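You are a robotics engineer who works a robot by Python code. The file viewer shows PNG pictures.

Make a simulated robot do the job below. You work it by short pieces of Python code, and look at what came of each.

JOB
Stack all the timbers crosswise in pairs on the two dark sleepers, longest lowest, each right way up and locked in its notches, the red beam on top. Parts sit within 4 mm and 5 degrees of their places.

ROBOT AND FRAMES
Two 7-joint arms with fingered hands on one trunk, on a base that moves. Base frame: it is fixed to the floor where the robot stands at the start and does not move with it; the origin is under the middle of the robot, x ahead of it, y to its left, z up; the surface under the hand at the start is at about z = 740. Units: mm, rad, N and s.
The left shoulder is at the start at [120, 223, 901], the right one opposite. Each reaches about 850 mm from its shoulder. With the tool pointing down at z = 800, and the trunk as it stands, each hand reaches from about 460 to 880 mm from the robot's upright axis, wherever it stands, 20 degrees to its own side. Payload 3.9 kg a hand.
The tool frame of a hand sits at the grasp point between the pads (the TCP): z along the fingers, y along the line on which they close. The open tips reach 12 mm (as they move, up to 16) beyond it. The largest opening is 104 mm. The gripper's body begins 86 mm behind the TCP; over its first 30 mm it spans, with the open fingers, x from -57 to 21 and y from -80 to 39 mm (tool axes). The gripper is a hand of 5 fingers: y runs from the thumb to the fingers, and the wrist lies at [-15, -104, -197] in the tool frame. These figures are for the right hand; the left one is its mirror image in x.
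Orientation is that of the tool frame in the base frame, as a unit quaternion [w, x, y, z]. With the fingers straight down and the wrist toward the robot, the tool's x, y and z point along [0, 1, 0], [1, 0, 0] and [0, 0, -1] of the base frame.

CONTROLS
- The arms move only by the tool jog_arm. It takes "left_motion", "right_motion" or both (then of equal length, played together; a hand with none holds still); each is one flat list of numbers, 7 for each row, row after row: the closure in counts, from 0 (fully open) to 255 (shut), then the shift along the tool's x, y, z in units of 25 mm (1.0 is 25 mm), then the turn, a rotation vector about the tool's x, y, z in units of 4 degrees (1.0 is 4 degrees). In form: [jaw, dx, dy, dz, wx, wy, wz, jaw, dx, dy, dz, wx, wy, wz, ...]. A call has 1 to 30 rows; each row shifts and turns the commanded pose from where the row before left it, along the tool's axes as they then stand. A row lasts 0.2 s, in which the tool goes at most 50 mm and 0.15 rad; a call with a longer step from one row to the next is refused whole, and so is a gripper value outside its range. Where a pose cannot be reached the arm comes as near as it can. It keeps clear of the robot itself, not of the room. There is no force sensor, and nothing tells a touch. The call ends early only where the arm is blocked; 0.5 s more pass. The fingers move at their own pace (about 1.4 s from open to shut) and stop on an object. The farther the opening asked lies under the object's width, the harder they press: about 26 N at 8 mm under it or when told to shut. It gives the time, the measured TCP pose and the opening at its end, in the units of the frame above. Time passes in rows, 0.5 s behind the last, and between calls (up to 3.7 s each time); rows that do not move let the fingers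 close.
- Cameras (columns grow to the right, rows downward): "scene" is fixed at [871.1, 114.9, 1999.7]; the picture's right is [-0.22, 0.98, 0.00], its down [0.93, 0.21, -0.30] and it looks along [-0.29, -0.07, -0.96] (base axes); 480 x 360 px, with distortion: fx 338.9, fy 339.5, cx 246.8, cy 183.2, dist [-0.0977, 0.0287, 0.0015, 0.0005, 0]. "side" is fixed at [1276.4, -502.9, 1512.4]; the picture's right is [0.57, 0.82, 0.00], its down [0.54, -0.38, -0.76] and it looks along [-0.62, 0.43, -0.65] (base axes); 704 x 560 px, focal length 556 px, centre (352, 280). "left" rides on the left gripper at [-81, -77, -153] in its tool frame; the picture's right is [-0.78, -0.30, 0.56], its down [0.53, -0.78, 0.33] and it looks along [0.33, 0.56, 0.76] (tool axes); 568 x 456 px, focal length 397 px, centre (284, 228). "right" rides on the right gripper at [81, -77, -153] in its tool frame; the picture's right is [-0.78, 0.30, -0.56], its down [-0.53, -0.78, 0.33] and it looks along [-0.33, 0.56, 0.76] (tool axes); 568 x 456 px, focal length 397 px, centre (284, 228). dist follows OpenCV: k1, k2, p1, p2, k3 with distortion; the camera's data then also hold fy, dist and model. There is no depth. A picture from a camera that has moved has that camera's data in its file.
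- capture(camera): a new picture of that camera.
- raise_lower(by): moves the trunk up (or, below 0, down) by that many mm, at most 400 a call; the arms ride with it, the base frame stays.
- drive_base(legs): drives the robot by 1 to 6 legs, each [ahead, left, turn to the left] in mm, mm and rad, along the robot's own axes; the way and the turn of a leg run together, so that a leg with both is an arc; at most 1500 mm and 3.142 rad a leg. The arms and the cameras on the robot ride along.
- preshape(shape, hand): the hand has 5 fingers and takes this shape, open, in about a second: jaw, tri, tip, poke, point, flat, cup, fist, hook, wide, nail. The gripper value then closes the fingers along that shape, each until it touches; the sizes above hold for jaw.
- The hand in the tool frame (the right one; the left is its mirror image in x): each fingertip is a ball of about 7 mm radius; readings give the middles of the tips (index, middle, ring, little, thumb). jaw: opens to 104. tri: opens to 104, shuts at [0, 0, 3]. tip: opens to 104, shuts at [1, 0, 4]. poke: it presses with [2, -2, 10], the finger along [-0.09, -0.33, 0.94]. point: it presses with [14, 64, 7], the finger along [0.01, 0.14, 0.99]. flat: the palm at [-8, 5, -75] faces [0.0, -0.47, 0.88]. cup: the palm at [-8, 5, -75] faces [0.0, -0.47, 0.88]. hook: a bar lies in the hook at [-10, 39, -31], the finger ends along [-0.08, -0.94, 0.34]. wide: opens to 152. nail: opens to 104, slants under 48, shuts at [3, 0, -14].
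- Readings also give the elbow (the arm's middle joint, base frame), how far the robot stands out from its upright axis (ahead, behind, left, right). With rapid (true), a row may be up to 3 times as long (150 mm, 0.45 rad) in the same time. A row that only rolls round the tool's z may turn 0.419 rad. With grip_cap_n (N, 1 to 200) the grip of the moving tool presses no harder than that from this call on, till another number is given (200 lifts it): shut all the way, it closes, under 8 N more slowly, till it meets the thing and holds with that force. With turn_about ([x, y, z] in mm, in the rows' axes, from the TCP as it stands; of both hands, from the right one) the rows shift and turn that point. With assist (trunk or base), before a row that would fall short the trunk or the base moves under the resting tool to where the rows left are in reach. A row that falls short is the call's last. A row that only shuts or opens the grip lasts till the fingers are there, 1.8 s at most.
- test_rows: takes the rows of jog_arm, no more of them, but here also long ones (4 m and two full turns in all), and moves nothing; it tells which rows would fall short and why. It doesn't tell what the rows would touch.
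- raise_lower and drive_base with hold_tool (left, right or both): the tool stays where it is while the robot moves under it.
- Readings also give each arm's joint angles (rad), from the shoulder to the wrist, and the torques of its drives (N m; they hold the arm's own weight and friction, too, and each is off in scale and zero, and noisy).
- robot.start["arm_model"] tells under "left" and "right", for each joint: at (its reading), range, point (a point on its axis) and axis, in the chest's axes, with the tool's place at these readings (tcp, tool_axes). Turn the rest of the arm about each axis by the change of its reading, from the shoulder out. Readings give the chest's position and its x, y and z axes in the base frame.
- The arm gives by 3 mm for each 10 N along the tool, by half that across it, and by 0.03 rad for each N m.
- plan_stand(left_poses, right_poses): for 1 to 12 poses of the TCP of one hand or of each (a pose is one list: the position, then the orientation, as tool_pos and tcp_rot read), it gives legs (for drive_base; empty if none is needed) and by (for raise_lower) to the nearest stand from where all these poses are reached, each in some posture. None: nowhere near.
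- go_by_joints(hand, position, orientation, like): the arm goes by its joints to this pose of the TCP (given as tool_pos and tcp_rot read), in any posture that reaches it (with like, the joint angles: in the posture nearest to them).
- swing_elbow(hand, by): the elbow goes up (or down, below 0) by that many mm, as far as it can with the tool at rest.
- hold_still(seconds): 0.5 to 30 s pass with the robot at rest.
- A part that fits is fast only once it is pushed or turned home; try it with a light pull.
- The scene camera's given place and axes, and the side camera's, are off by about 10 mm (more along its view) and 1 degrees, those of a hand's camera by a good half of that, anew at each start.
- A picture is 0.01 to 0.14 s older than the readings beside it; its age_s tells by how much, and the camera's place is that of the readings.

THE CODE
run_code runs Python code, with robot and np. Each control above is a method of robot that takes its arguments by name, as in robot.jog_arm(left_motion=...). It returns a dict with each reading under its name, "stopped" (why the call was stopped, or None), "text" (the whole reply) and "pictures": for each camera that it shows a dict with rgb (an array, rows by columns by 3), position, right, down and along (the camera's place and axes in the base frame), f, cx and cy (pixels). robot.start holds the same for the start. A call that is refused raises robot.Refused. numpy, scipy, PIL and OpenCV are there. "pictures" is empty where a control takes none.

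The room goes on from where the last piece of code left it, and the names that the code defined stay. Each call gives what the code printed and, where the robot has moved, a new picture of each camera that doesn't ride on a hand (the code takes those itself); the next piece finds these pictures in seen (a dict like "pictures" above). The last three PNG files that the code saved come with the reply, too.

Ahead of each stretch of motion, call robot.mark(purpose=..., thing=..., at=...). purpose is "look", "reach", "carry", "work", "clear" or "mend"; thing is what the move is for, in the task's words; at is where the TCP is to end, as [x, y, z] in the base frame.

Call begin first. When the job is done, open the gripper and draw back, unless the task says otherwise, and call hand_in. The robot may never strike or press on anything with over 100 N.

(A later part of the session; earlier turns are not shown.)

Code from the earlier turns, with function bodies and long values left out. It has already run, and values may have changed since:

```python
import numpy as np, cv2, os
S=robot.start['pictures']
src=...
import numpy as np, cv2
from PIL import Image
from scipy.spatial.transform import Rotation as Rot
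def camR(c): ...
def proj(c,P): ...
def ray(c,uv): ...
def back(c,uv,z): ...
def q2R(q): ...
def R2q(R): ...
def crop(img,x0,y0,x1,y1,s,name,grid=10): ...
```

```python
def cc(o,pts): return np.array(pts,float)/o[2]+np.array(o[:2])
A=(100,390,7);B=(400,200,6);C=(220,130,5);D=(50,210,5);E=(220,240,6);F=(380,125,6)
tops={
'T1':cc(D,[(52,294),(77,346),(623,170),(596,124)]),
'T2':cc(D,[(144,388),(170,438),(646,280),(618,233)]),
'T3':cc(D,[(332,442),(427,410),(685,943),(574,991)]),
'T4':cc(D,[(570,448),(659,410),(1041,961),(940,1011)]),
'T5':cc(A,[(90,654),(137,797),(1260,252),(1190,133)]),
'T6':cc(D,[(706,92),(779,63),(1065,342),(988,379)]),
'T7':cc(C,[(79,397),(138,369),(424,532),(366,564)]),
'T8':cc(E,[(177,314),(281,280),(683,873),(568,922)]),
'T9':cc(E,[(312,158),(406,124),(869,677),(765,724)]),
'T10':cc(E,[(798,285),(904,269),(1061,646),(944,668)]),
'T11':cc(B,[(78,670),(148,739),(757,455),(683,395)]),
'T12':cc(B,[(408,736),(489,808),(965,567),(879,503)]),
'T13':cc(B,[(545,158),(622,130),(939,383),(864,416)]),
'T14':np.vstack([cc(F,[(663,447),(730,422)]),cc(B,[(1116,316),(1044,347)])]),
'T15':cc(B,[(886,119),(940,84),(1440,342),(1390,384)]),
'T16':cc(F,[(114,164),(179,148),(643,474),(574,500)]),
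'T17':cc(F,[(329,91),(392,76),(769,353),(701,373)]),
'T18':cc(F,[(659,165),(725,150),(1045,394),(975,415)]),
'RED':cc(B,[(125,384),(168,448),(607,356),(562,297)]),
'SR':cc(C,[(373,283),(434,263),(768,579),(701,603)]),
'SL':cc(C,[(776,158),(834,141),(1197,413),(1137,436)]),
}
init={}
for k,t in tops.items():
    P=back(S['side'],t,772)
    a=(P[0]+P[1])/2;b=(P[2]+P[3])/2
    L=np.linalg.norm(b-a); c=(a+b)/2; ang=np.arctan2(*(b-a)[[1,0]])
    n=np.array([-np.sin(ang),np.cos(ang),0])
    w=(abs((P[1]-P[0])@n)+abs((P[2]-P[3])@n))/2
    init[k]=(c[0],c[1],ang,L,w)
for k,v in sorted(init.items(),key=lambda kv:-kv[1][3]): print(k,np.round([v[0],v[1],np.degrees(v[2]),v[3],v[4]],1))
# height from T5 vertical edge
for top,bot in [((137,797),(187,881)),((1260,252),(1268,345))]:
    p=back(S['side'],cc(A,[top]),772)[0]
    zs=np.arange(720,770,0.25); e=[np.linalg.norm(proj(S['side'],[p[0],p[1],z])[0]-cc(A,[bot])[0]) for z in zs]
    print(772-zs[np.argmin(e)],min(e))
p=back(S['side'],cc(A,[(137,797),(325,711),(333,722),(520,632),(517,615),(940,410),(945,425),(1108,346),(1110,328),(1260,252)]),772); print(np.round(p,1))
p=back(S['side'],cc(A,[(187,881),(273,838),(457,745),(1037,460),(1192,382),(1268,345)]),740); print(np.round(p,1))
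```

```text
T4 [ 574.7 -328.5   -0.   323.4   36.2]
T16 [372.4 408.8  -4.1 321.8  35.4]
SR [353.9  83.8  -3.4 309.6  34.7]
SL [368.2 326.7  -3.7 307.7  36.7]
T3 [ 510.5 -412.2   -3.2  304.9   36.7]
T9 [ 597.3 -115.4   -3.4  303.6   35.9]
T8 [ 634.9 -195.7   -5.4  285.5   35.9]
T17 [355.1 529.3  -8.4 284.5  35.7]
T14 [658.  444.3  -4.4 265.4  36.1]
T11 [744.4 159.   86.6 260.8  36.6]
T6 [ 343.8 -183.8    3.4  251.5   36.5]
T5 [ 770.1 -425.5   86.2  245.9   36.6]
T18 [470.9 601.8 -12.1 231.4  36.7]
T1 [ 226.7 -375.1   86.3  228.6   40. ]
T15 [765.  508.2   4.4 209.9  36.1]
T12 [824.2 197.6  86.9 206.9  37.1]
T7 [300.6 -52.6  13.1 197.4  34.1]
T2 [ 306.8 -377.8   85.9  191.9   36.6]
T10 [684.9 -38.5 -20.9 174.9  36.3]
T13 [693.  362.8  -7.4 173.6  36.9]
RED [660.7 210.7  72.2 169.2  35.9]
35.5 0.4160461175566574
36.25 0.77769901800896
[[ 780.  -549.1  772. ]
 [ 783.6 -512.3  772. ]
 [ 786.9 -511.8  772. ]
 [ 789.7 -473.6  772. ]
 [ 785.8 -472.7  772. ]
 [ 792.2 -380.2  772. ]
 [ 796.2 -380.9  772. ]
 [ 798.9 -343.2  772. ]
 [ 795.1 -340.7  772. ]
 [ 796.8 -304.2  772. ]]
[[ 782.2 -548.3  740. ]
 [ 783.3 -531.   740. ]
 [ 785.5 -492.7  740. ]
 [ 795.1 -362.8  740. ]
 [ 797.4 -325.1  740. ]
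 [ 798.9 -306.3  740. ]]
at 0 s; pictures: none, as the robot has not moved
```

```python
src2 = r'''
import numpy as np, cv2, copy
from scipy.ndimage import map_coordinates, gaussian_filter
from scipy.optimize import least_squares
LAYER={'SR':0,'SL':0,'T4':1,'T16':1,'T3':2,'T9':2,'T8':3,'T17':3,'T14':4,'T11':4,'T6':5,'T5':5,'T18':6,'T1':6,'T15':7,'T12':7,'T7':8,'T2':8,'T10':9,'T13':9,'RED':10}
def notches(P,k):
    bot=[] if k==0 else [-P['p%d'%(k-1)],P['p%d'%(k-1)]]
    top=[] if k==10 else ([0.] if k==9 else [-P['p%d'%(k+1)],P['p%d'%(k+1)]])
    return bot,top
def profile(P,k):
    L=P['L%d'%k]/2;H=P['H'] if k else P['H0'];h=P['wn']/2;d=P['d'];db=P['db']
    bot,top=notches(P,k)
    v=[(-L,0)]
    for b in bot: v+=[(b-h,0),(b-h,db),(b+h,db),(b+h,0)]
    v+=[(L,0),(L,H)]
    for t in top[::-1]: v+=[(t+h,H),(t+h,H-d),(t-h,H-d),(t-h,H)]
    v+=[(-L,H)]
    return np.array(v)
def verts(P,k):
    v=profile(P,k);n=len(v);W=P['W']/2
    return np.vstack([np.c_[v[:,0],-W*np.ones(n),v[:,1]],np.c_[v[:,0],W*np.ones(n),v[:,1]]])
def edgelist(n):
    return [(i,(i+1)%n) for i in range(n)]+[(n+i,n+(i+1)%n) for i in range(n)]+[(i,n+i) for i in range(n)]
def boxes(P,k):
    L=P['L%d'%k]/2;H=P['H'] if k else P['H0'];h=P['wn']/2;d=P['d'];db=P['db'];W=P['W']/2
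    bot,top=notches(P,k)
    B=[((-L,-W,db if bot else 0),(L,W,H-d if top else H))]
    for ns,z0,z1 in ((bot,0,db+.5),(top,H-d-.5,H)):
        if ns:
            e=[-L]+[x for b in ns for x in (b-h,b+h)]+[L]
            for i in range(0,len(e),2): B.append(((e[i],-W,z0),(e[i+1],W,z1)))
    return np.array(B)
def Rz(a): c,s=np.cos(a),np.sin(a); return np.array([[c,-s,0],[s,c,0],[0,0,1.]])
def rv(v): return cv2.Rodrigues(np.asarray(v,float))[0]
def slot(P,k,side):
    """pose (R,t) of the bottom middle of the timber of layer k on side +-1"""
    a=P['sa']+(np.pi/2 if k%2 else 0)
    pk=P['p%d'%k] if k<10 else 0
    off=Rz(P['sa'])@(np.array([side*pk,0,0]) if k%2 else np.array([0,side*pk,0]))
    z=P['zt']+P['hb']
    if k>0: z+=P['H0']-P['d']-P['db']+(k-1)*(P['H']-P['d']-P['db'])
    return Rz(a),np.array([P['sx'],P['sy'],z])+off
def tool_of(P,im,hand):
    R,t=im['tools'][hand]
    i=im['id']+hand[0]
    if i+'_x' in P:
        R=rv([P[i+'_a'],P[i+'_b'],P[i+'_c']])@R; t=t+np.array([P[i+'_x'],P[i+'_y'],P[i+'_z']])
    return R,t
RFLIP=np.diag([1.,-1,-1])
def pose(P,name,st,im=None):
    """st: ('table',) | ('slot',side) | ('held',hand,key) | ('free',key,side)"""
    k=LAYER[name]
    if st[0]=='table': return Rz(P[name+'a']),np.array([P[name+'x'],P[name+'y'],P['zt']])
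    if st[0]=='slot':
        R,t=slot(P,k,st[1])
        if name+'du' in P:
            t=t+R@np.array([P[name+'du'],P[name+'dv'],P[name+'dw']]); R=R@rv([P[name+'ru'],P[name+'rv'],P[name+'rw']])
        return R,t
    if st[0]=='held':
        g=st[2]; Rt,tt=tool_of(P,im,st[1])
        Rg,tg=inhand(P,g); return Rt@Rg,tt+Rt@tg
def inhand(P,g):
    Rg=rv([P[g+'a'],P[g+'b'],P[g+'c']])@RFLIP
    return Rg,np.array([P[g+'x'],P[g+'y'],P[g+'z']])-Rg@np.array([0,0,P['H']/2])
def camof(P,im):
    c=im['cam'];n=im['name']
    dp=np.array([P[n+'_x'],P[n+'_y'],P[n+'_z']]);dr=rv([P[n+'_a'],P[n+'_b'],P[n+'_c']])
    if n in('left','right'):
        Rt,tt=tool_of(P,im,n); Rm,tm=MOUNT[n]
        pos=tt+Rt@(tm+dp); R=dr@Rm@Rt.T
    else: pos=c['position']+dp; R=dr@im['R0']
    o={k:c[k] for k in ('f','cx','cy','fy','dist') if k in c}
    o['cx']=c['cx']+P.get(n+'_cx',0);o['cy']=c['cy']+P.get(n+'_cy',0)
    o.update(position=pos,right=R[0],down=R[1],along=R[2]); return o
def occluded(P,im,C,X):
    occ=np.zeros(len(X),bool)
    for name,st in im['state'].items():
        R,t=pose(P,name,st,im); o=(C-t)@R; D=(X-t)@R-o
        D=np.where(np.abs(D)<1e-9,1e-9,D)
        for lo,hi in boxes(P,LAYER[name]):
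            t0=(lo+0.08-o)/D;t1=(hi-0.08-o)/D
            a=np.minimum(t0,t1).max(1);b=np.maximum(t0,t1).min(1)
            occ|=(a<b)&(a<1)&(b>0)
    return occ
def samples(P,im,step=3.,names=None):
    c=camof(P,im);h,w=im['cam']['rgb'].shape[:2];out=[]
    for oi,(name,st) in enumerate(im['state'].items()):
        if names and name not in names: continue
        R,t=pose(P,name,st,im);V=verts(P,LAYER[name])@R.T+t;n=len(V)//2
        dep=(V-c['position'])@c['along']
        if dep.max()<30: continue
        for ei,(a,b) in enumerate(edgelist(n)):
            dm=max(min(dep[a],dep[b]),80)
            m=int(min(np.linalg.norm(V[a]-V[b])*c['f']/dm/step,150))
            if m<1: m=1
            f=(np.arange(m)+.5)/m
            out.append(np.c_[np.full(m,oi),np.full(m,ei),np.full(m,a),np.full(m,b),f,V[a]+f[:,None]*(V[b]-V[a]),np.tile((V[b]-V[a])/np.linalg.norm(V[b]-V[a]),(m,1)),np.tile(V[a],(m,1)),np.tile(V[b],(m,1))])
    if not out: return None
    o=np.vstack(out);X=o[:,5:8]
    Xc=(X-c['position'])@camR(c).T
    ok=(Xc[:,2]>30)&(np.abs(Xc[:,0])<Xc[:,2]*.95)&(np.abs(Xc[:,1])<Xc[:,2]*.8);o=o[ok];X=X[ok]
    uv=proj(c,X);ok=(uv[:,0]>5)&(uv[:,0]<w-5)&(uv[:,1]>5)&(uv[:,1]<h-5);o=o[ok];X=X[ok];uv=uv[ok]
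    if len(o)==0: return None
    ok=~occluded(P,im,c['position'],X);o=o[ok];X=X[ok];uv=uv[ok]
    if len(o)==0: return None
    tg=proj(c,X+o[:,8:11]*.1)-uv;sc=np.linalg.norm(tg,axis=1,keepdims=True);tg/=sc
    endd=np.minimum(np.linalg.norm(X-o[:,11:14],axis=1),np.linalg.norm(X-o[:,14:17],axis=1))*sc[:,0]*10
    return dict(oi=o[:,0].astype(int),ei=o[:,1].astype(int),a=o[:,2].astype(int),b=o[:,3].astype(int),f=o[:,4],uv=uv,tg=tg,n=np.c_[-tg[:,1],tg[:,0]],endd=endd)
def sub(s,ok): return {k:v[ok] for k,v in s.items()}
def measure(P,im,rng=3.,names=None,step=3.,thr=7.,sep=2.6):
    from scipy.spatial import cKDTree
    sa=samples(P,im,1.5)
    s=samples(P,im,step,names)
    if s is None: im['meas']=None; return
    # drop samples with a parallel neighbour edge close by
    tr=cKDTree(sa['uv']);ok=s['endd']>1.5
    lim=np.full(len(ok),rng)
    nb=tr.query_ball_point(s['uv'],max(2*rng+1,sep+1))
    for i,js in enumerate(nb):
        js=np.array(js,int);js=js[(sa['oi'][js]!=s['oi'][i])|(sa['ei'][js]!=s['ei'][i])]
        if len(js)==0: continue
        dd=sa['uv'][js]-s['uv'][i];al=np.abs(dd@s['tg'][i]);dn=np.abs(dd@s['n'][i])
        m=(al<1.3)
        if m.any():
            mn=dn[m].min()
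            if mn<sep: ok[i]=False
            else: lim[i]=min(rng,max(mn*.5,1.))
    if im.get('mask') is not None:
        ok&=~im['mask'][s['uv'][:,1].astype(int),s['uv'][:,0].astype(int)]
    s=sub(s,ok);lim=lim[ok]
    if ok.sum()==0: im['meas']=None; return
    if 'sm' not in im: im['sm']=[gaussian_filter(im['cam']['rgb'][:,:,i].astype(float),.6) for i in range(3)]
    ds=np.arange(-rng-1.5,rng+1.51,.25)
    prof=0
    for a in (-1,0,1):
        p=s['uv'][:,None,:]+ds[None,:,None]*s['n'][:,None,:]+a*s['tg'][:,None,:]-.5
        prof=prof+np.stack([map_coordinates(ch,[p[...,1],p[...,0]],order=3,mode='nearest') for ch in im['sm']],-1)/3
    g=np.sqrt(((prof[:,4:]-prof[:,:-4])**2).mean(-1));dg=ds[2:-2]
    pk=(g[:,1:-1]>g[:,:-2])&(g[:,1:-1]>=g[:,2:])&(np.abs(dg[1:-1])[None]<=lim[:,None])
    sc=np.where(pk,g[:,1:-1]*np.exp(-.5*(dg[1:-1]/rng/1.2)**2),0);j=sc.argmax(1)+1;r=np.arange(len(j))
    gm=g[r,j];den=g[r,j-1]-2*gm+g[r,j+1];off=dg[j]+.25*.5*(g[r,j-1]-g[r,j+1])/np.where(den<-1e-9,den,-1)
    ok=(sc.max(1)>0)&(gm>thr)
    s['m']=s['uv']+off[:,None]*s['n'];s['g']=gm;s['off']=off
    s=sub(s,ok);s['w']=np.minimum(1,s['g']/20)
    im['meas']=s if ok.sum() else None
def resid(P,im):
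    s=im.get('meas')
    if s is None: return np.zeros(0)
    c=camof(P,im);X=np.zeros((len(s['f']),3));items=list(im['state'].items())
    for oi in np.unique(s['oi']):
        name,st=items[oi];R,t=pose(P,name,st,im);V=verts(P,LAYER[name])@R.T+t;m=s['oi']==oi
        X[m]=V[s['a'][m]]*(1-s['f'][m,None])+V[s['b'][m]]*s['f'][m,None]
    return ((proj(c,X)-s['m'])*s['n']).sum(1)
def stepof(k):
    return 1e-5 if (k[-1] in 'abc' and k not in('db','hb')) or k[-2:] in('ru','rv','rw') else 1e-3
class Rec(dict):
    def __getitem__(s,k): s.used.add(k); return dict.__getitem__(s,k)
    def get(s,k,d=None): s.used.add(k); return dict.get(s,k,d)
def solve(P,ims,free,prior,it=3,sig=1.0,hub=.4,extra=None):
    """Gauss-Newton with Cauchy weights. prior: {name:(mean,sd)}"""
    free=list(free);n=len(free)
    for _ in range(it):
        Hs=np.zeros((n,n));g=np.zeros(n)
        for im in ims:
            if im.get('meas') is None: continue
            Q=Rec(P);Q.used=set();r=resid(Q,im);idx=[i for i,k in enumerate(free) if k in Q.used]
            if not idx: continue
            J=np.zeros((len(r),len(idx)))
            for j,i in enumerate(idx):
                k=free[i];h=stepof(k);P[k]+=h;J[:,j]=(resid(P,im)-r)/h;P[k]-=h
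            w=im['meas']['w']/(1+(r/hub)**2)/(sig*im.get('sig',1))**2
            Hs[np.ix_(idx,idx)]+=J.T@(J*w[:,None]);g[idx]+=J.T@(w*r)
        if extra:
            r=extra(P);J=np.zeros((len(r),n))
            for i,k in enumerate(free):
                h=stepof(k);P[k]+=h;J[:,i]=(extra(P)-r)/h;P[k]-=h
            Hs+=J.T@J;g+=J.T@r
        for i,k in enumerate(free):
            if k in prior: m,sd=prior[k];Hs[i,i]+=1/sd**2;g[i]+=(P[k]-m)/sd**2
            else: Hs[i,i]+=1/(stepof(k)*2e4)**2
        dx=-np.linalg.solve(Hs,g)
        for i,k in enumerate(free): P[k]+=dx[i]
    return dict(zip(free,np.sqrt(np.diag(np.linalg.inv(Hs)))))
def overlay(P,im,name,s=2,box=None,meas=False):
    img=im['cam']['rgb'];h,w=img.shape[:2];x0,y0,x1,y1=box or (0,0,w,h)
    a=np.array(Image.fromarray(img[y0:y1,x0:x1]).resize(((x1-x0)*s,(y1-y0)*s),Image.BICUBIC))
    sa=samples(P,im,1.5)
    if sa is not None:
        for u,v in (sa['uv']-[x0,y0])*s-.5:
            if 0<=u<a.shape[1]-1 and 0<=v<a.shape[0]-1: cv2.circle(a,(int(round(u)),int(round(v))),0 if s<3 else 1,(0,0,255),-1)
    if meas and im.get('meas') is not None:
        for u,v in (im['meas']['m']-[x0,y0])*s-.5: cv2.circle(a,(int(round(u)),int(round(v))),1,(255,0,0),-1)
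    if name: Image.fromarray(a).save(name)
    return a
'''
open('lib2.py','w').write(src2); exec(src2)
st0=robot.start
MOUNT={}
for h in ('left','right'):
    Rt=q2R(st0[h+'_tcp_rot']);tt=np.array(st0[h+'_tool_pos'])
    MOUNT[h]=(camR(S[h])@Rt,(S[h]['position']-tt)@Rt); print(np.round(MOUNT[h][0],4),MOUNT[h][1])
print(st0['left_tcp_rot'],st0['left_tool_pos'])
```

```text
[[-0.7759 -0.2939  0.5581]
 [ 0.5349 -0.7756  0.3352]
 [ 0.3343  0.5587  0.759 ]] [ -82.01736786  -77.15210357 -153.45815157]
[[-0.7769  0.2951 -0.5562]
 [-0.5338 -0.7772  0.3333]
 [-0.3339  0.5558  0.7613]] [  80.98542871  -78.51457129 -151.70379834]
[-0.001, 0.707, 0.707, -0.002] [428.9, 426.5, 1077.1]
at 0 s; pictures: none, as the robot has not moved
```

```python
import time
Rm=np.array([[-0.7764,0.2945,-0.5571],[-0.5343,-0.7764,0.3342],[-0.3341,0.5572,0.760]]);U,_,Vt=np.linalg.svd(Rm);Rm=U@Vt
Rl=np.diag([-1,1,1])@Rm@np.diag([-1,1,1])
MOUNT={'right':(Rm,np.array([81.,-77,-153])),'left':(Rl,np.array([-81.,-77,-153]))}
P={'W':36.,'H':36.,'H0':36.,'wn':39.,'d':4.5,'db':4.5,'zt':738.,'hb':6.}
for k in range(1,10): P['L%d'%k]=np.mean([init[n][3] for n in LAYER if LAYER[n]==k])
P['L0']=306.;P['L10']=168.
for k in range(0,9): P['p%d'%k]=P['L%d'%(k+1)]/2-37.5
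P['p9']=40.
for n,v in init.items():
    if LAYER[n]: P[n+'x'],P[n+'y'],P[n+'a']=v[:3]
P['sx']=364.;P['sy']=203.;P['sa']=np.radians(-3.5)
for c in ('scene','side','left','right'):
    for a in 'xyzabc': P[c+'_'+a]=0.
STATE={n:('table',) for n in LAYER if LAYER[n]};STATE['SR']=('slot',-1);STATE['SL']=('slot',1)
NIM=[0]
def handmask(rgb):
    hsv=cv2.cvtColor(cv2.GaussianBlur(rgb,(3,3),0),cv2.COLOR_RGB2HSV).astype(int)
    green=(hsv[...,0]>30)&(hsv[...,0]<60)&(hsv[...,1]>90)
    return cv2.dilate(green.astype(np.uint8),np.ones((7,7),np.uint8))>0
def mkim(name,cam,rd):
    NIM[0]+=1
    im={'name':name,'cam':cam,'R0':camR(cam),'state':dict(STATE),'id':'i%d'%NIM[0],'tools':{}}
    for h in ('left','right'): im['tools'][h]=(q2R(rd[h+'_tcp_rot']),np.array(rd[h+'_tool_pos'],float))
    im['rd']=dict(im['tools'])
    if name in MOUNT:
        Rt=im['R0'].T@MOUNT[name][0]; im['tools'][name]=(Rt,cam['position']-Rt@MOUNT[name][1])
    im['mask']=handmask(cam['rgb'])
    return im
I0={n:mkim(n,S[n],st0) for n in S}
for n in('left','right'): print(I0[n]['tools'][n][1]-I0[n]['rd'][n][1], Rot.from_matrix(I0[n]['tools'][n][0]@I0[n]['rd'][n][0].T).as_rotvec())
overlay(P,I0['scene'],'c1.png',3);overlay(P,I0['left'],'c2.png',2);overlay(P,I0['right'],'c3.png',2)
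```

```text
[ 0.14817453 -0.95892023  0.63951207] [ 0.00061005 -0.00169912 -0.00046737]
[-1.80877008  0.04545983 -1.47321031] [ 0.00061325  0.0016883  -0.00041775]
at 0 s; pictures: c1.png, c2.png, c3.png
```

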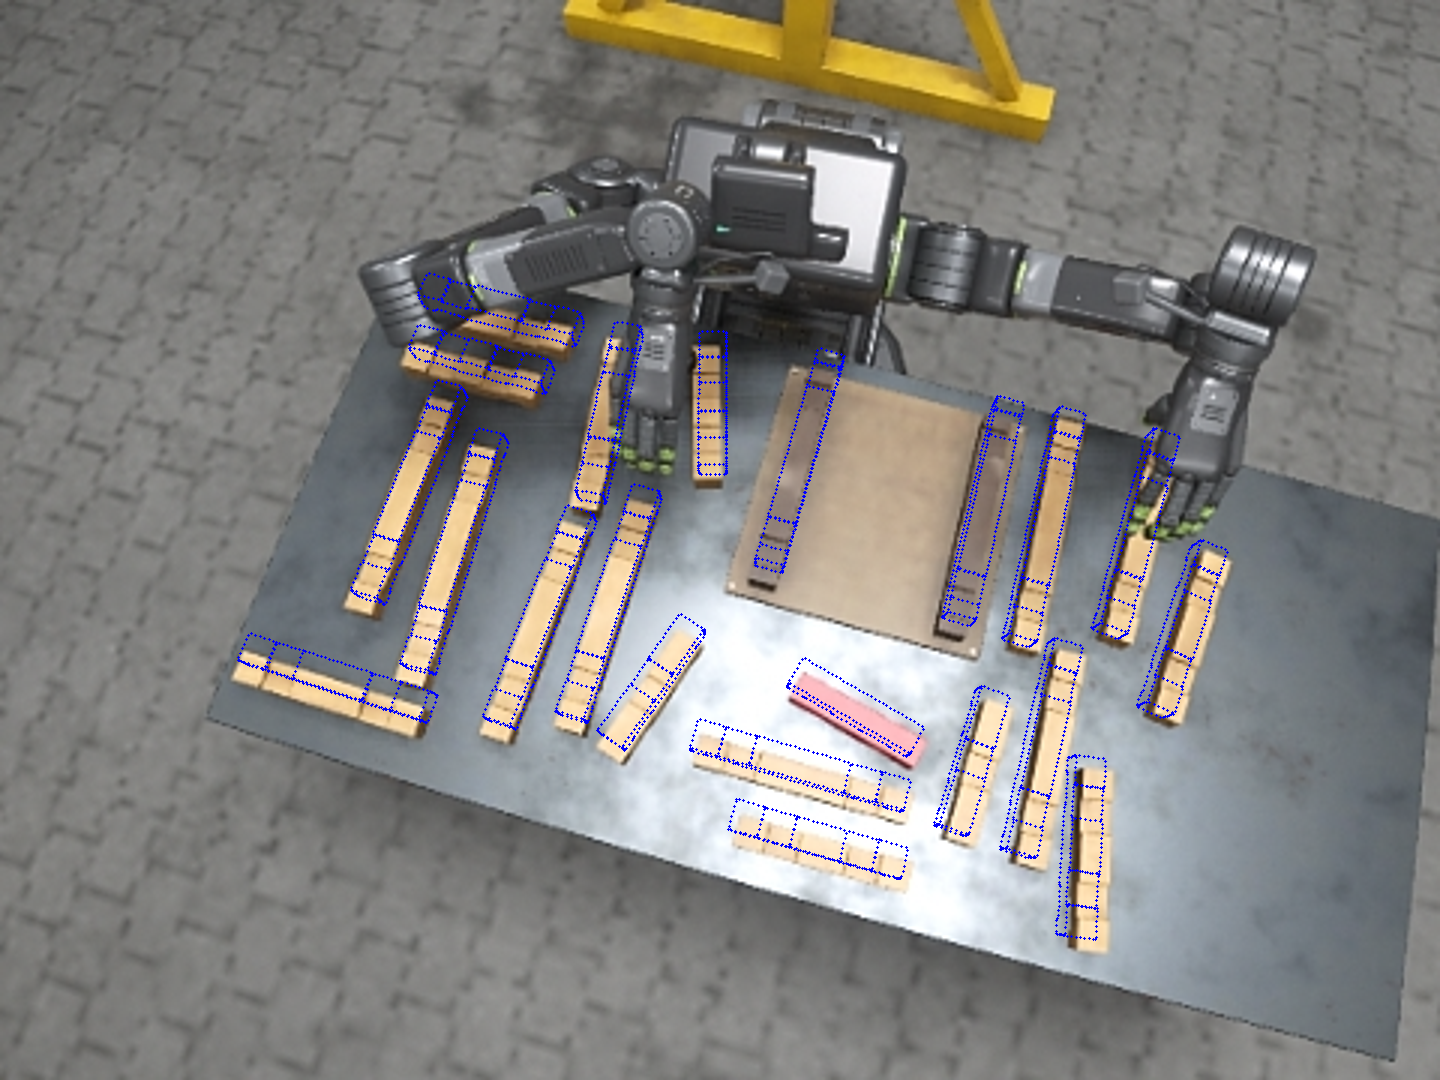

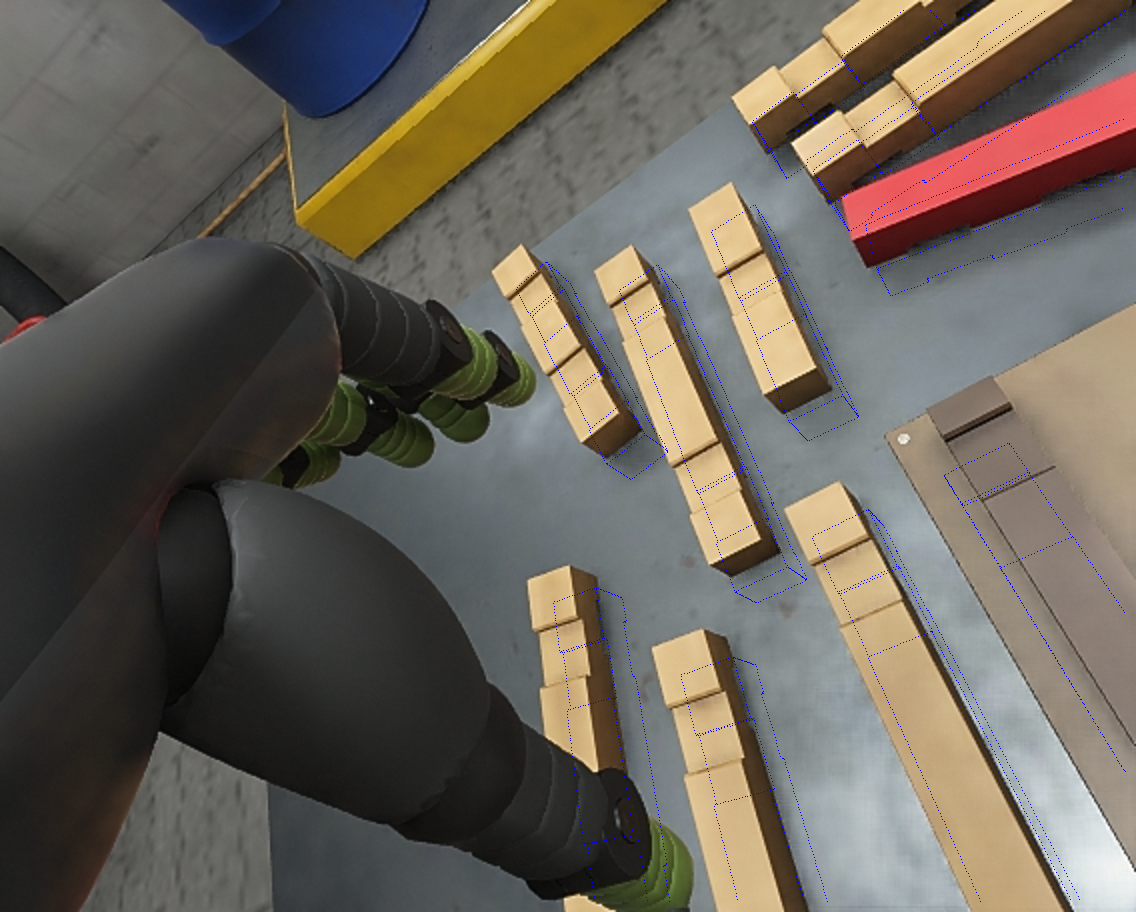

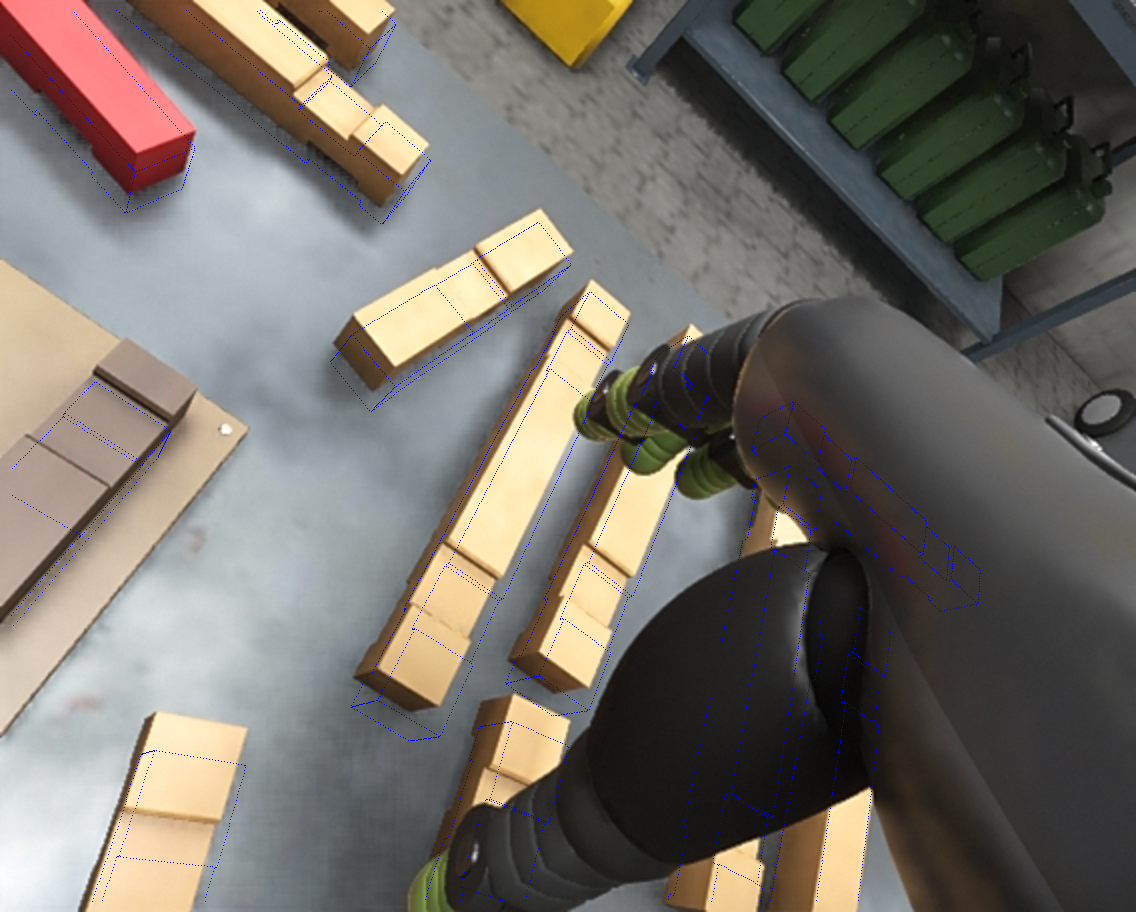

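```python
pts={'left':(2,(25,28),{'T13':[(689,208),(732,183),(765,396),(816,367)],'T14':[(594,271),(633,246),(711,566),(761,538)],'T15':[(492,272),(523,244),(581,443),(623,417)],'T16':[(785,510),(838,481)],'T17':[(653,648),(703,629)],'T18':[(528,579),(570,565)],'RED':[(842,197),(853,239)],'T11':[(792,146),(813,178)],'T12':[(732,97),(751,125)],'SL':[(928,409),(992,376)]}),
'right':(2,(-3,22),{'RED':[(134,157),(196,130)],'T11':[(398,182),(429,146)],'T10':[(353,315),(395,371),(541,209),(573,251)],'T9':[(591,281),(630,313),(379,668),(440,704)],'T8':[(543,655),(590,686)],'T7':[(156,712),(247,729)],'T6':[(513,694),(571,719)],'SR':[(127,339),(197,386)]}),
'scene':(3,(2,-15),{'T5':[(240,652),(232,677),(418,735),(427,710)],'T3':[(430,397),(454,403),(370,614),(344,605)],'T15':[(1083,769),(1113,770),(1109,951),(1077,949)],'T18':[(1203,550),(1231,557),(1182,724),(1153,714)],'RED':[(804,673),(790,697),(914,767),(927,742)],'T16':[(1058,419),(1083,422),(1040,651),(1011,646)]}),
'side':(1,(0,0),tops)}
def topc(P,n):
    R,t=pose(P,n,STATE[n]);k=LAYER[n];L=P['L%d'%k]/2;W=P['W']/2;H=P['H'] if k else P['H0']
    return np.array([[-L,-W,H],[-L,W,H],[L,-W,H],[L,W,H]])@R.T+t
corr=[]
from scipy.optimize import linear_sum_assignment
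for cn,(s,o,d) in pts.items():
    for n,ps in d.items():
        uv=proj(camof(P,I0[cn]),topc(P,n)); ps=np.array(ps,float)
        ri,ci=linear_sum_assignment((((ps+o)[:,None]/s-uv[None])**2).sum(-1))
        for r_,c_ in zip(ri,ci): corr.append((cn,n,c_,ps[r_]/s))
def ex(P):
    cams={c:camof(P,I0[c]) for c in I0};tc={n:topc(P,n) for n in LAYER}
    return np.concatenate([(proj(cams[cn],tc[n][i])[0]-uv)/0.5 for cn,n,i,uv in corr])
PRIOR={'zt':(740,6),'hb':(6,1),'W':(36,1)}
for c in ('scene','side','left','right'):
    k=1 if c in('scene','side') else .55
    for a in 'xyz': PRIOR[c+'_'+a]=(0,7*k)
    for a in 'abc': PRIOR[c+'_'+a]=(0,0.012*k)
camf=[c+'_'+a for c in ('scene','side','left','right') for a in 'xyzabc']
objf=[n+a for n in LAYER if LAYER[n] for a in 'xya']+['sx','sy','sa']
dimf=['L%d'%k for k in range(11)]+['W','p0','zt','hb']
t=time.time();sd=solve(P,[],camf+objf+dimf,PRIOR,it=3,extra=ex);print(time.time()-t,np.std(ex(P))*.5)
print({k:round(P[k],4) for k in camf+dimf})
overlay(P,I0['scene'],'c1.png',3);overlay(P,I0['left'],'c2.png',2);overlay(P,I0['right'],'c3.png',2)
```

```text
2.873090982437134 0.4321535671394837
{'scene_x': np.float64(-5.7272), 'scene_y': np.float64(-6.3302), 'scene_z': np.float64(-2.9094), 'scene_a': np.float64(0.0011), 'scene_b': np.float64(-0.0101), 'scene_c': np.float64(-0.0101), 'side_x': np.float64(-3.081), 'side_y': np.float64(-0.9771), 'side_z': np.float64(7.8049), 'side_a': np.float64(0.0054), 'side_b': np.float64(-0.0145), 'side_c': np.float64(0.0064), 'left_x': np.float64(5.1216), 'left_y': np.float64(-1.7738), 'left_z': np.float64(6.9391), 'left_a': np.float64(0.0101), 'left_b': np.float64(-0.0025), 'left_c': np.float64(-0.0029), 'right_x': np.float64(-3.3041), 'right_y': np.float64(3.9082), 'right_z': np.float64(-4.4138),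 'right_a': np.float64(-0.0051), 'right_b': np.float64(0.0136), 'right_c': np.float64(-0.0015), 'L0': np.float64(299.1304), 'L1': np.float64(316.6684), 'L2': np.float64(297.861), 'L3': np.float64(280.1847), 'L4': np.float64(262.769), 'L5': np.float64(245.3049), 'L6': np.float64(226.7214), 'L7': np.float64(209.044), 'L8': np.float64(190.2147), 'L9': np.float64(173.274), 'L10': np.float64(168.9905), 'W': np.float64(35.8815), 'p0': np.float64(119.2615), 'zt': np.float64(742.5585), 'hb': np.float64(10.9627)}
at 0 s; pictures: c1.png, c2.png, c3.png
```

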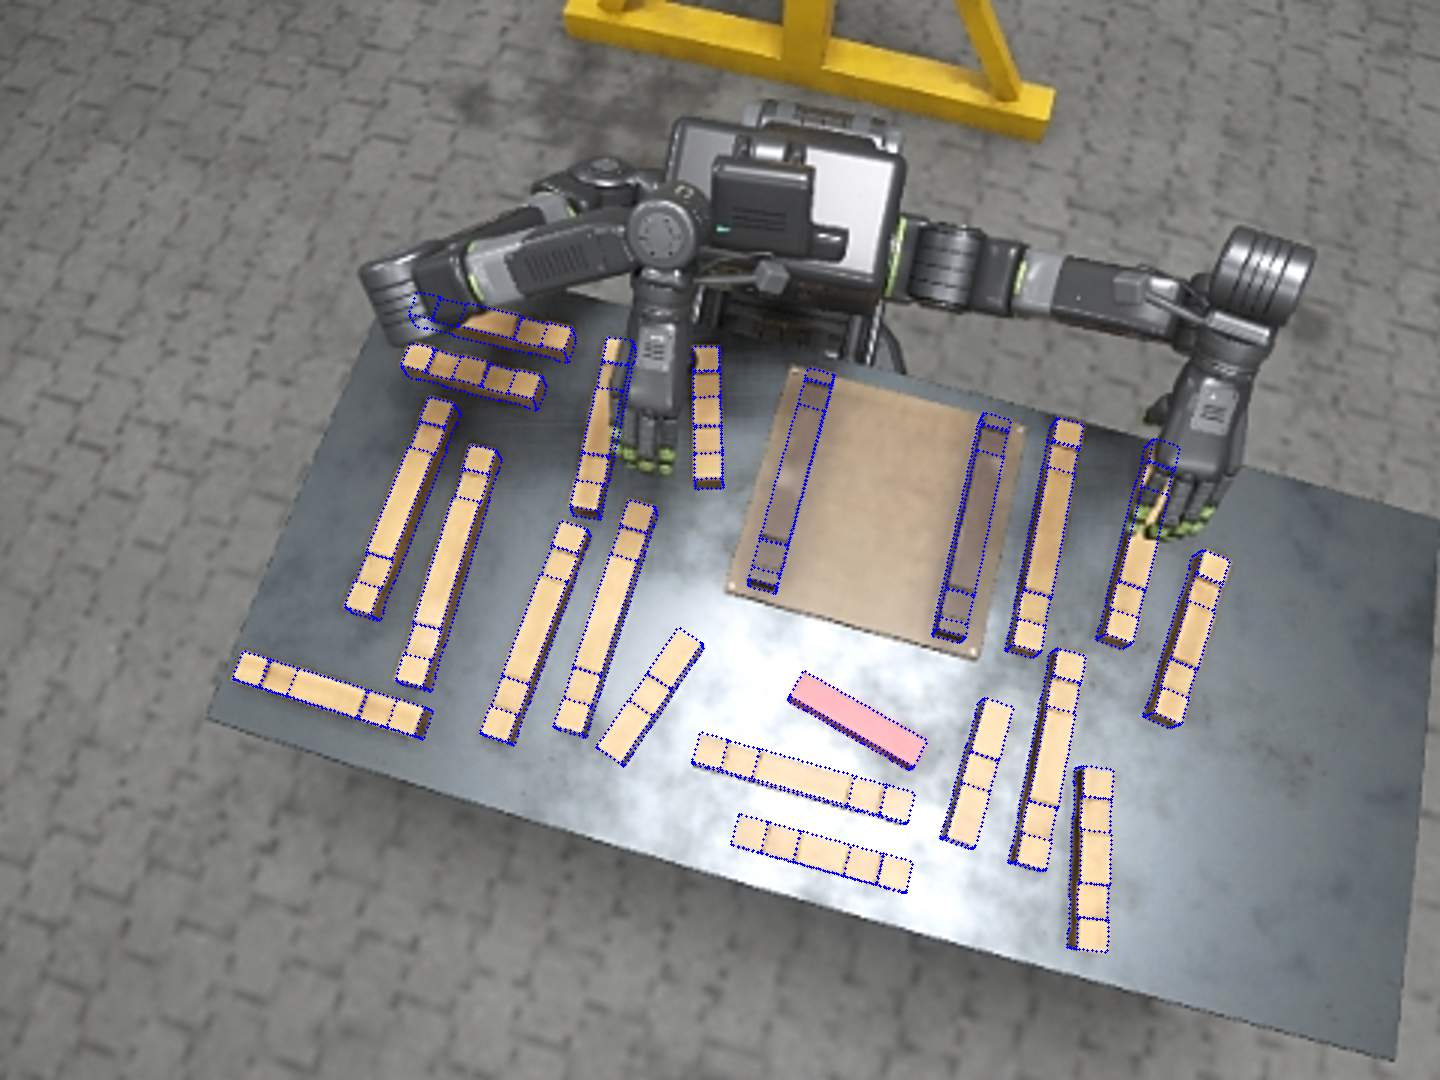

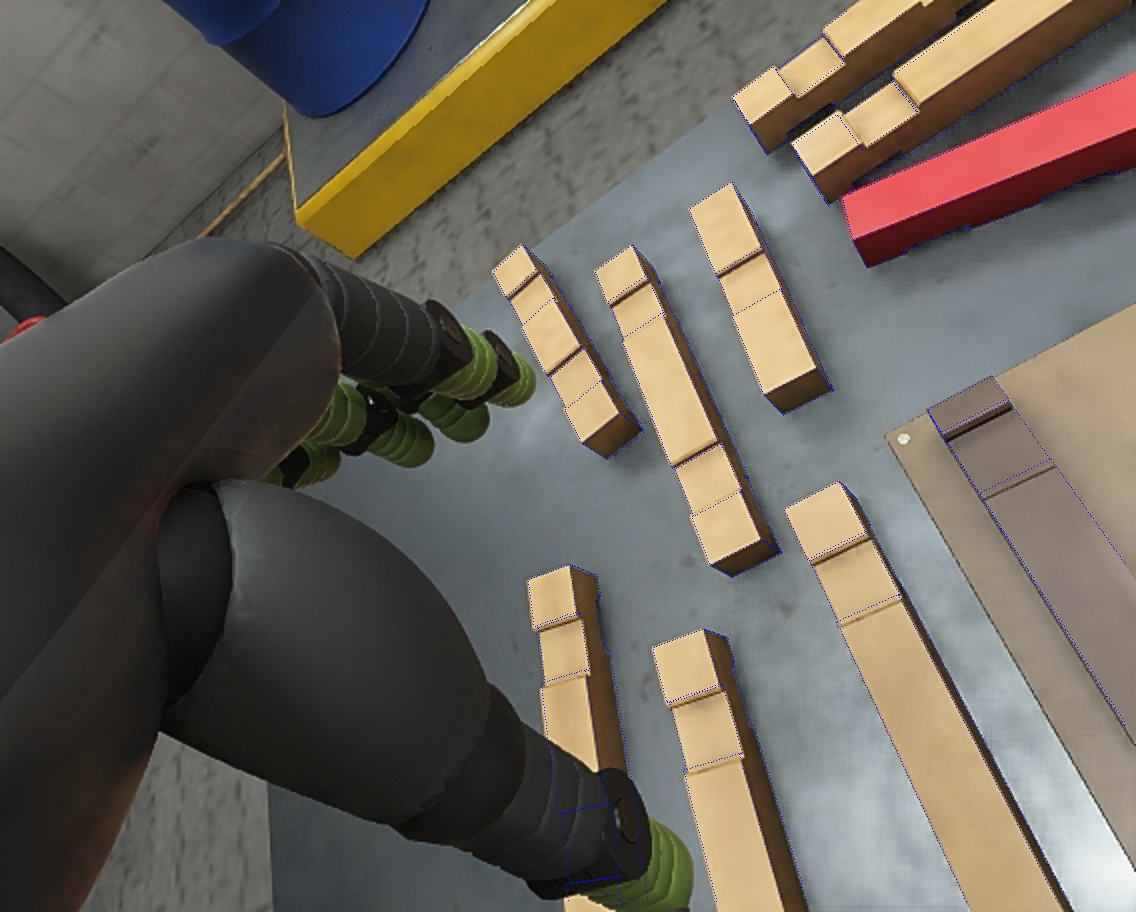

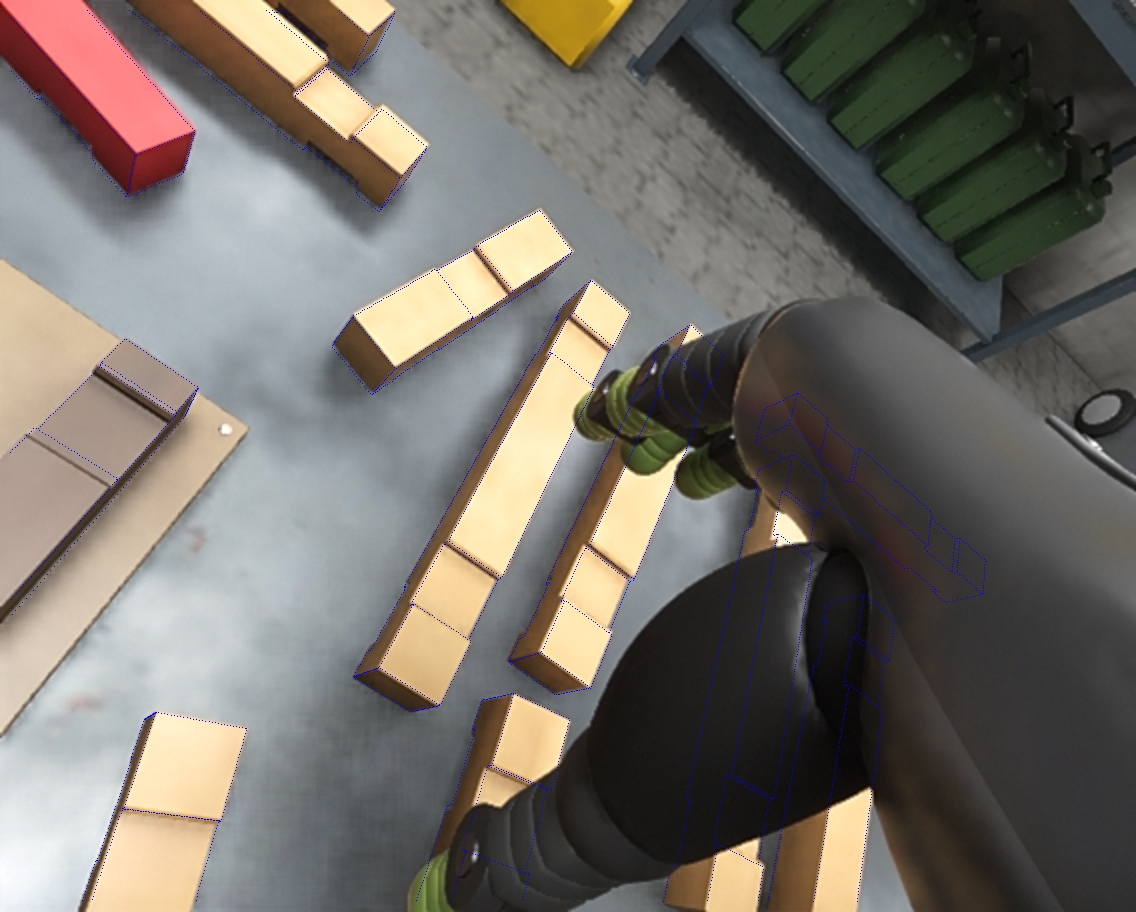

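```python
def handmask2(rgb,name):
    m=handmask(rgb)
    if name in MOUNT:
        b=cv2.GaussianBlur(rgb,(5,5),0).astype(int)
        mx=b.max(-1);mn=b.min(-1)
        dark=((mx-mn)<=np.maximum(10,0.14*mx))&(mx<135)|(mx<35)
        reg=np.zeros(m.shape,np.uint8)
        poly=np.array([(568,190),(470,135),(370,135),(265,185),(235,300),(180,400),(180,456),(568,456)])
        if name=='left': poly=np.c_[568-poly[:,0],poly[:,1]-15];poly[-2:,1]=456;poly[2,1]=105;poly[1,1]=105
        cv2.fillPoly(reg,[poly.astype(np.int32)],1)
        d=cv2.morphologyEx((dark&(reg>0)).astype(np.uint8),cv2.MORPH_OPEN,np.ones((5,5),np.uint8))
        m=m|(cv2.dilate(d,np.ones((9,9),np.uint8))>0)
    return m
for n in I0: I0[n]['mask']=handmask2(S[n]['rgb'],n)
for k in range(0,9): P['p%d'%k]=P['L%d'%(k+1)]/2-38.
P['H']=35;P['H0']=35
PRIOR.update({'hb':(8,4),'H':(35,3),'H0':(35,3),'wn':(39,2),'d':(4.5,1.5),'db':(4.5,1.5),'scene_cx':(0,.5),'scene_cy':(0,.5)})
P['scene_cx']=0;P['scene_cy']=0
dimf=['L%d'%k for k in range(11)]+['p%d'%k for k in range(10)]+['W','H','H0','wn','d','db','zt','hb']
I0['scene']['sig']=1.5
t=time.time()
for rng in (2.5,2,1.5):
    for im in I0.values(): measure(P,im,rng)
    sd=solve(P,I0.values(),camf+objf+dimf,PRIOR,it=3)
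    print(time.time()-t,[(n,len(resid(P,im)),round(float(np.median(np.abs(resid(P,im)))),3)) for n,im in I0.items()])
def show(keys,sd=None): print(', '.join('%s %.*f%s'%(k,4 if stepof(k)<1e-4 else 2,P[k],('±%.*f'%(4 if stepof(k)<1e-4 else 2,sd[k])) if sd and k in sd else '') for k in keys))
show(camf,sd);show(dimf+['sx','sy','sa'],sd)
crop(S['left']['rgb'],380,170,568,330,7,'c1.png');crop(S['right']['rgb'],0,0,230,130,6,'c2.png')
overlay(P,I0['left'],'c3.png',6,(340,0,568,150),True)
```

```text
5.564903497695923 [('scene', 646, 0.11), ('right', 1003, 0.096), ('left', 1146, 0.073), ('side', 2034, 0.118)]
11.296674251556396 [('scene', 597, 0.119), ('right', 1107, 0.098), ('left', 1142, 0.077), ('side', 2015, 0.109)]
16.797386407852173 [('scene', 595, 0.113), ('right', 1130, 0.1), ('left', 1185, 0.081), ('side', 2045, 0.111)]
scene_x -4.07±5.08, scene_y -3.13±4.58, scene_z -3.24±4.10, scene_a -0.0013±0.0040, scene_b -0.0082±0.0033, scene_c -0.0107±0.0034, side_x -3.25±4.25, side_y -1.63±4.08, side_z 7.82±2.81, side_a 0.0044±0.0011, side_b -0.0150±0.0026, side_c 0.0053±0.0022, left_x 5.62±2.54, left_y -1.37±2.46, left_z 7.06±2.35, left_a 0.0091±0.0026, left_b -0.0042±0.0022, left_c -0.0033±0.0027, right_x -4.17±2.28, right_y 3.58±2.31, right_z -4.15±2.33, right_a -0.0056±0.0022, right_b 0.0142±0.0021, right_c -0.0000±0.0026
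L0 300.62±2.01, L1 315.94±1.72, L2 298.73±1.31, L3 280.86±1.35, L4 262.23±1.27, L5 244.21±1.21, L6 226.44±1.42, L7 208.47±1.16, L8 190.46±1.22, L9 172.61±0.86, L10 169.38±0.90, p0 119.82±0.53, p1 110.22±0.93, p2 102.24±0.69, p3 92.56±0.47, p4 85.32±0.60, p5 75.75±0.45, p6 64.97±0.71, p7 55.94±1.18, p8 48.27±0.54, p9 39.17±0.91, W 36.35±0.16, H 35.62±0.24, H0 34.75±0.52, wn 39.57±0.28, d 7.04±0.16, db 7.37±0.28, zt 743.73±3.06, hb 12.60±0.55, sx 390.87±2.41, sy 202.31±2.29, sa -0.0625±0.0035
at 0 s; pictures: c1.png, c2.png, c3.png
```

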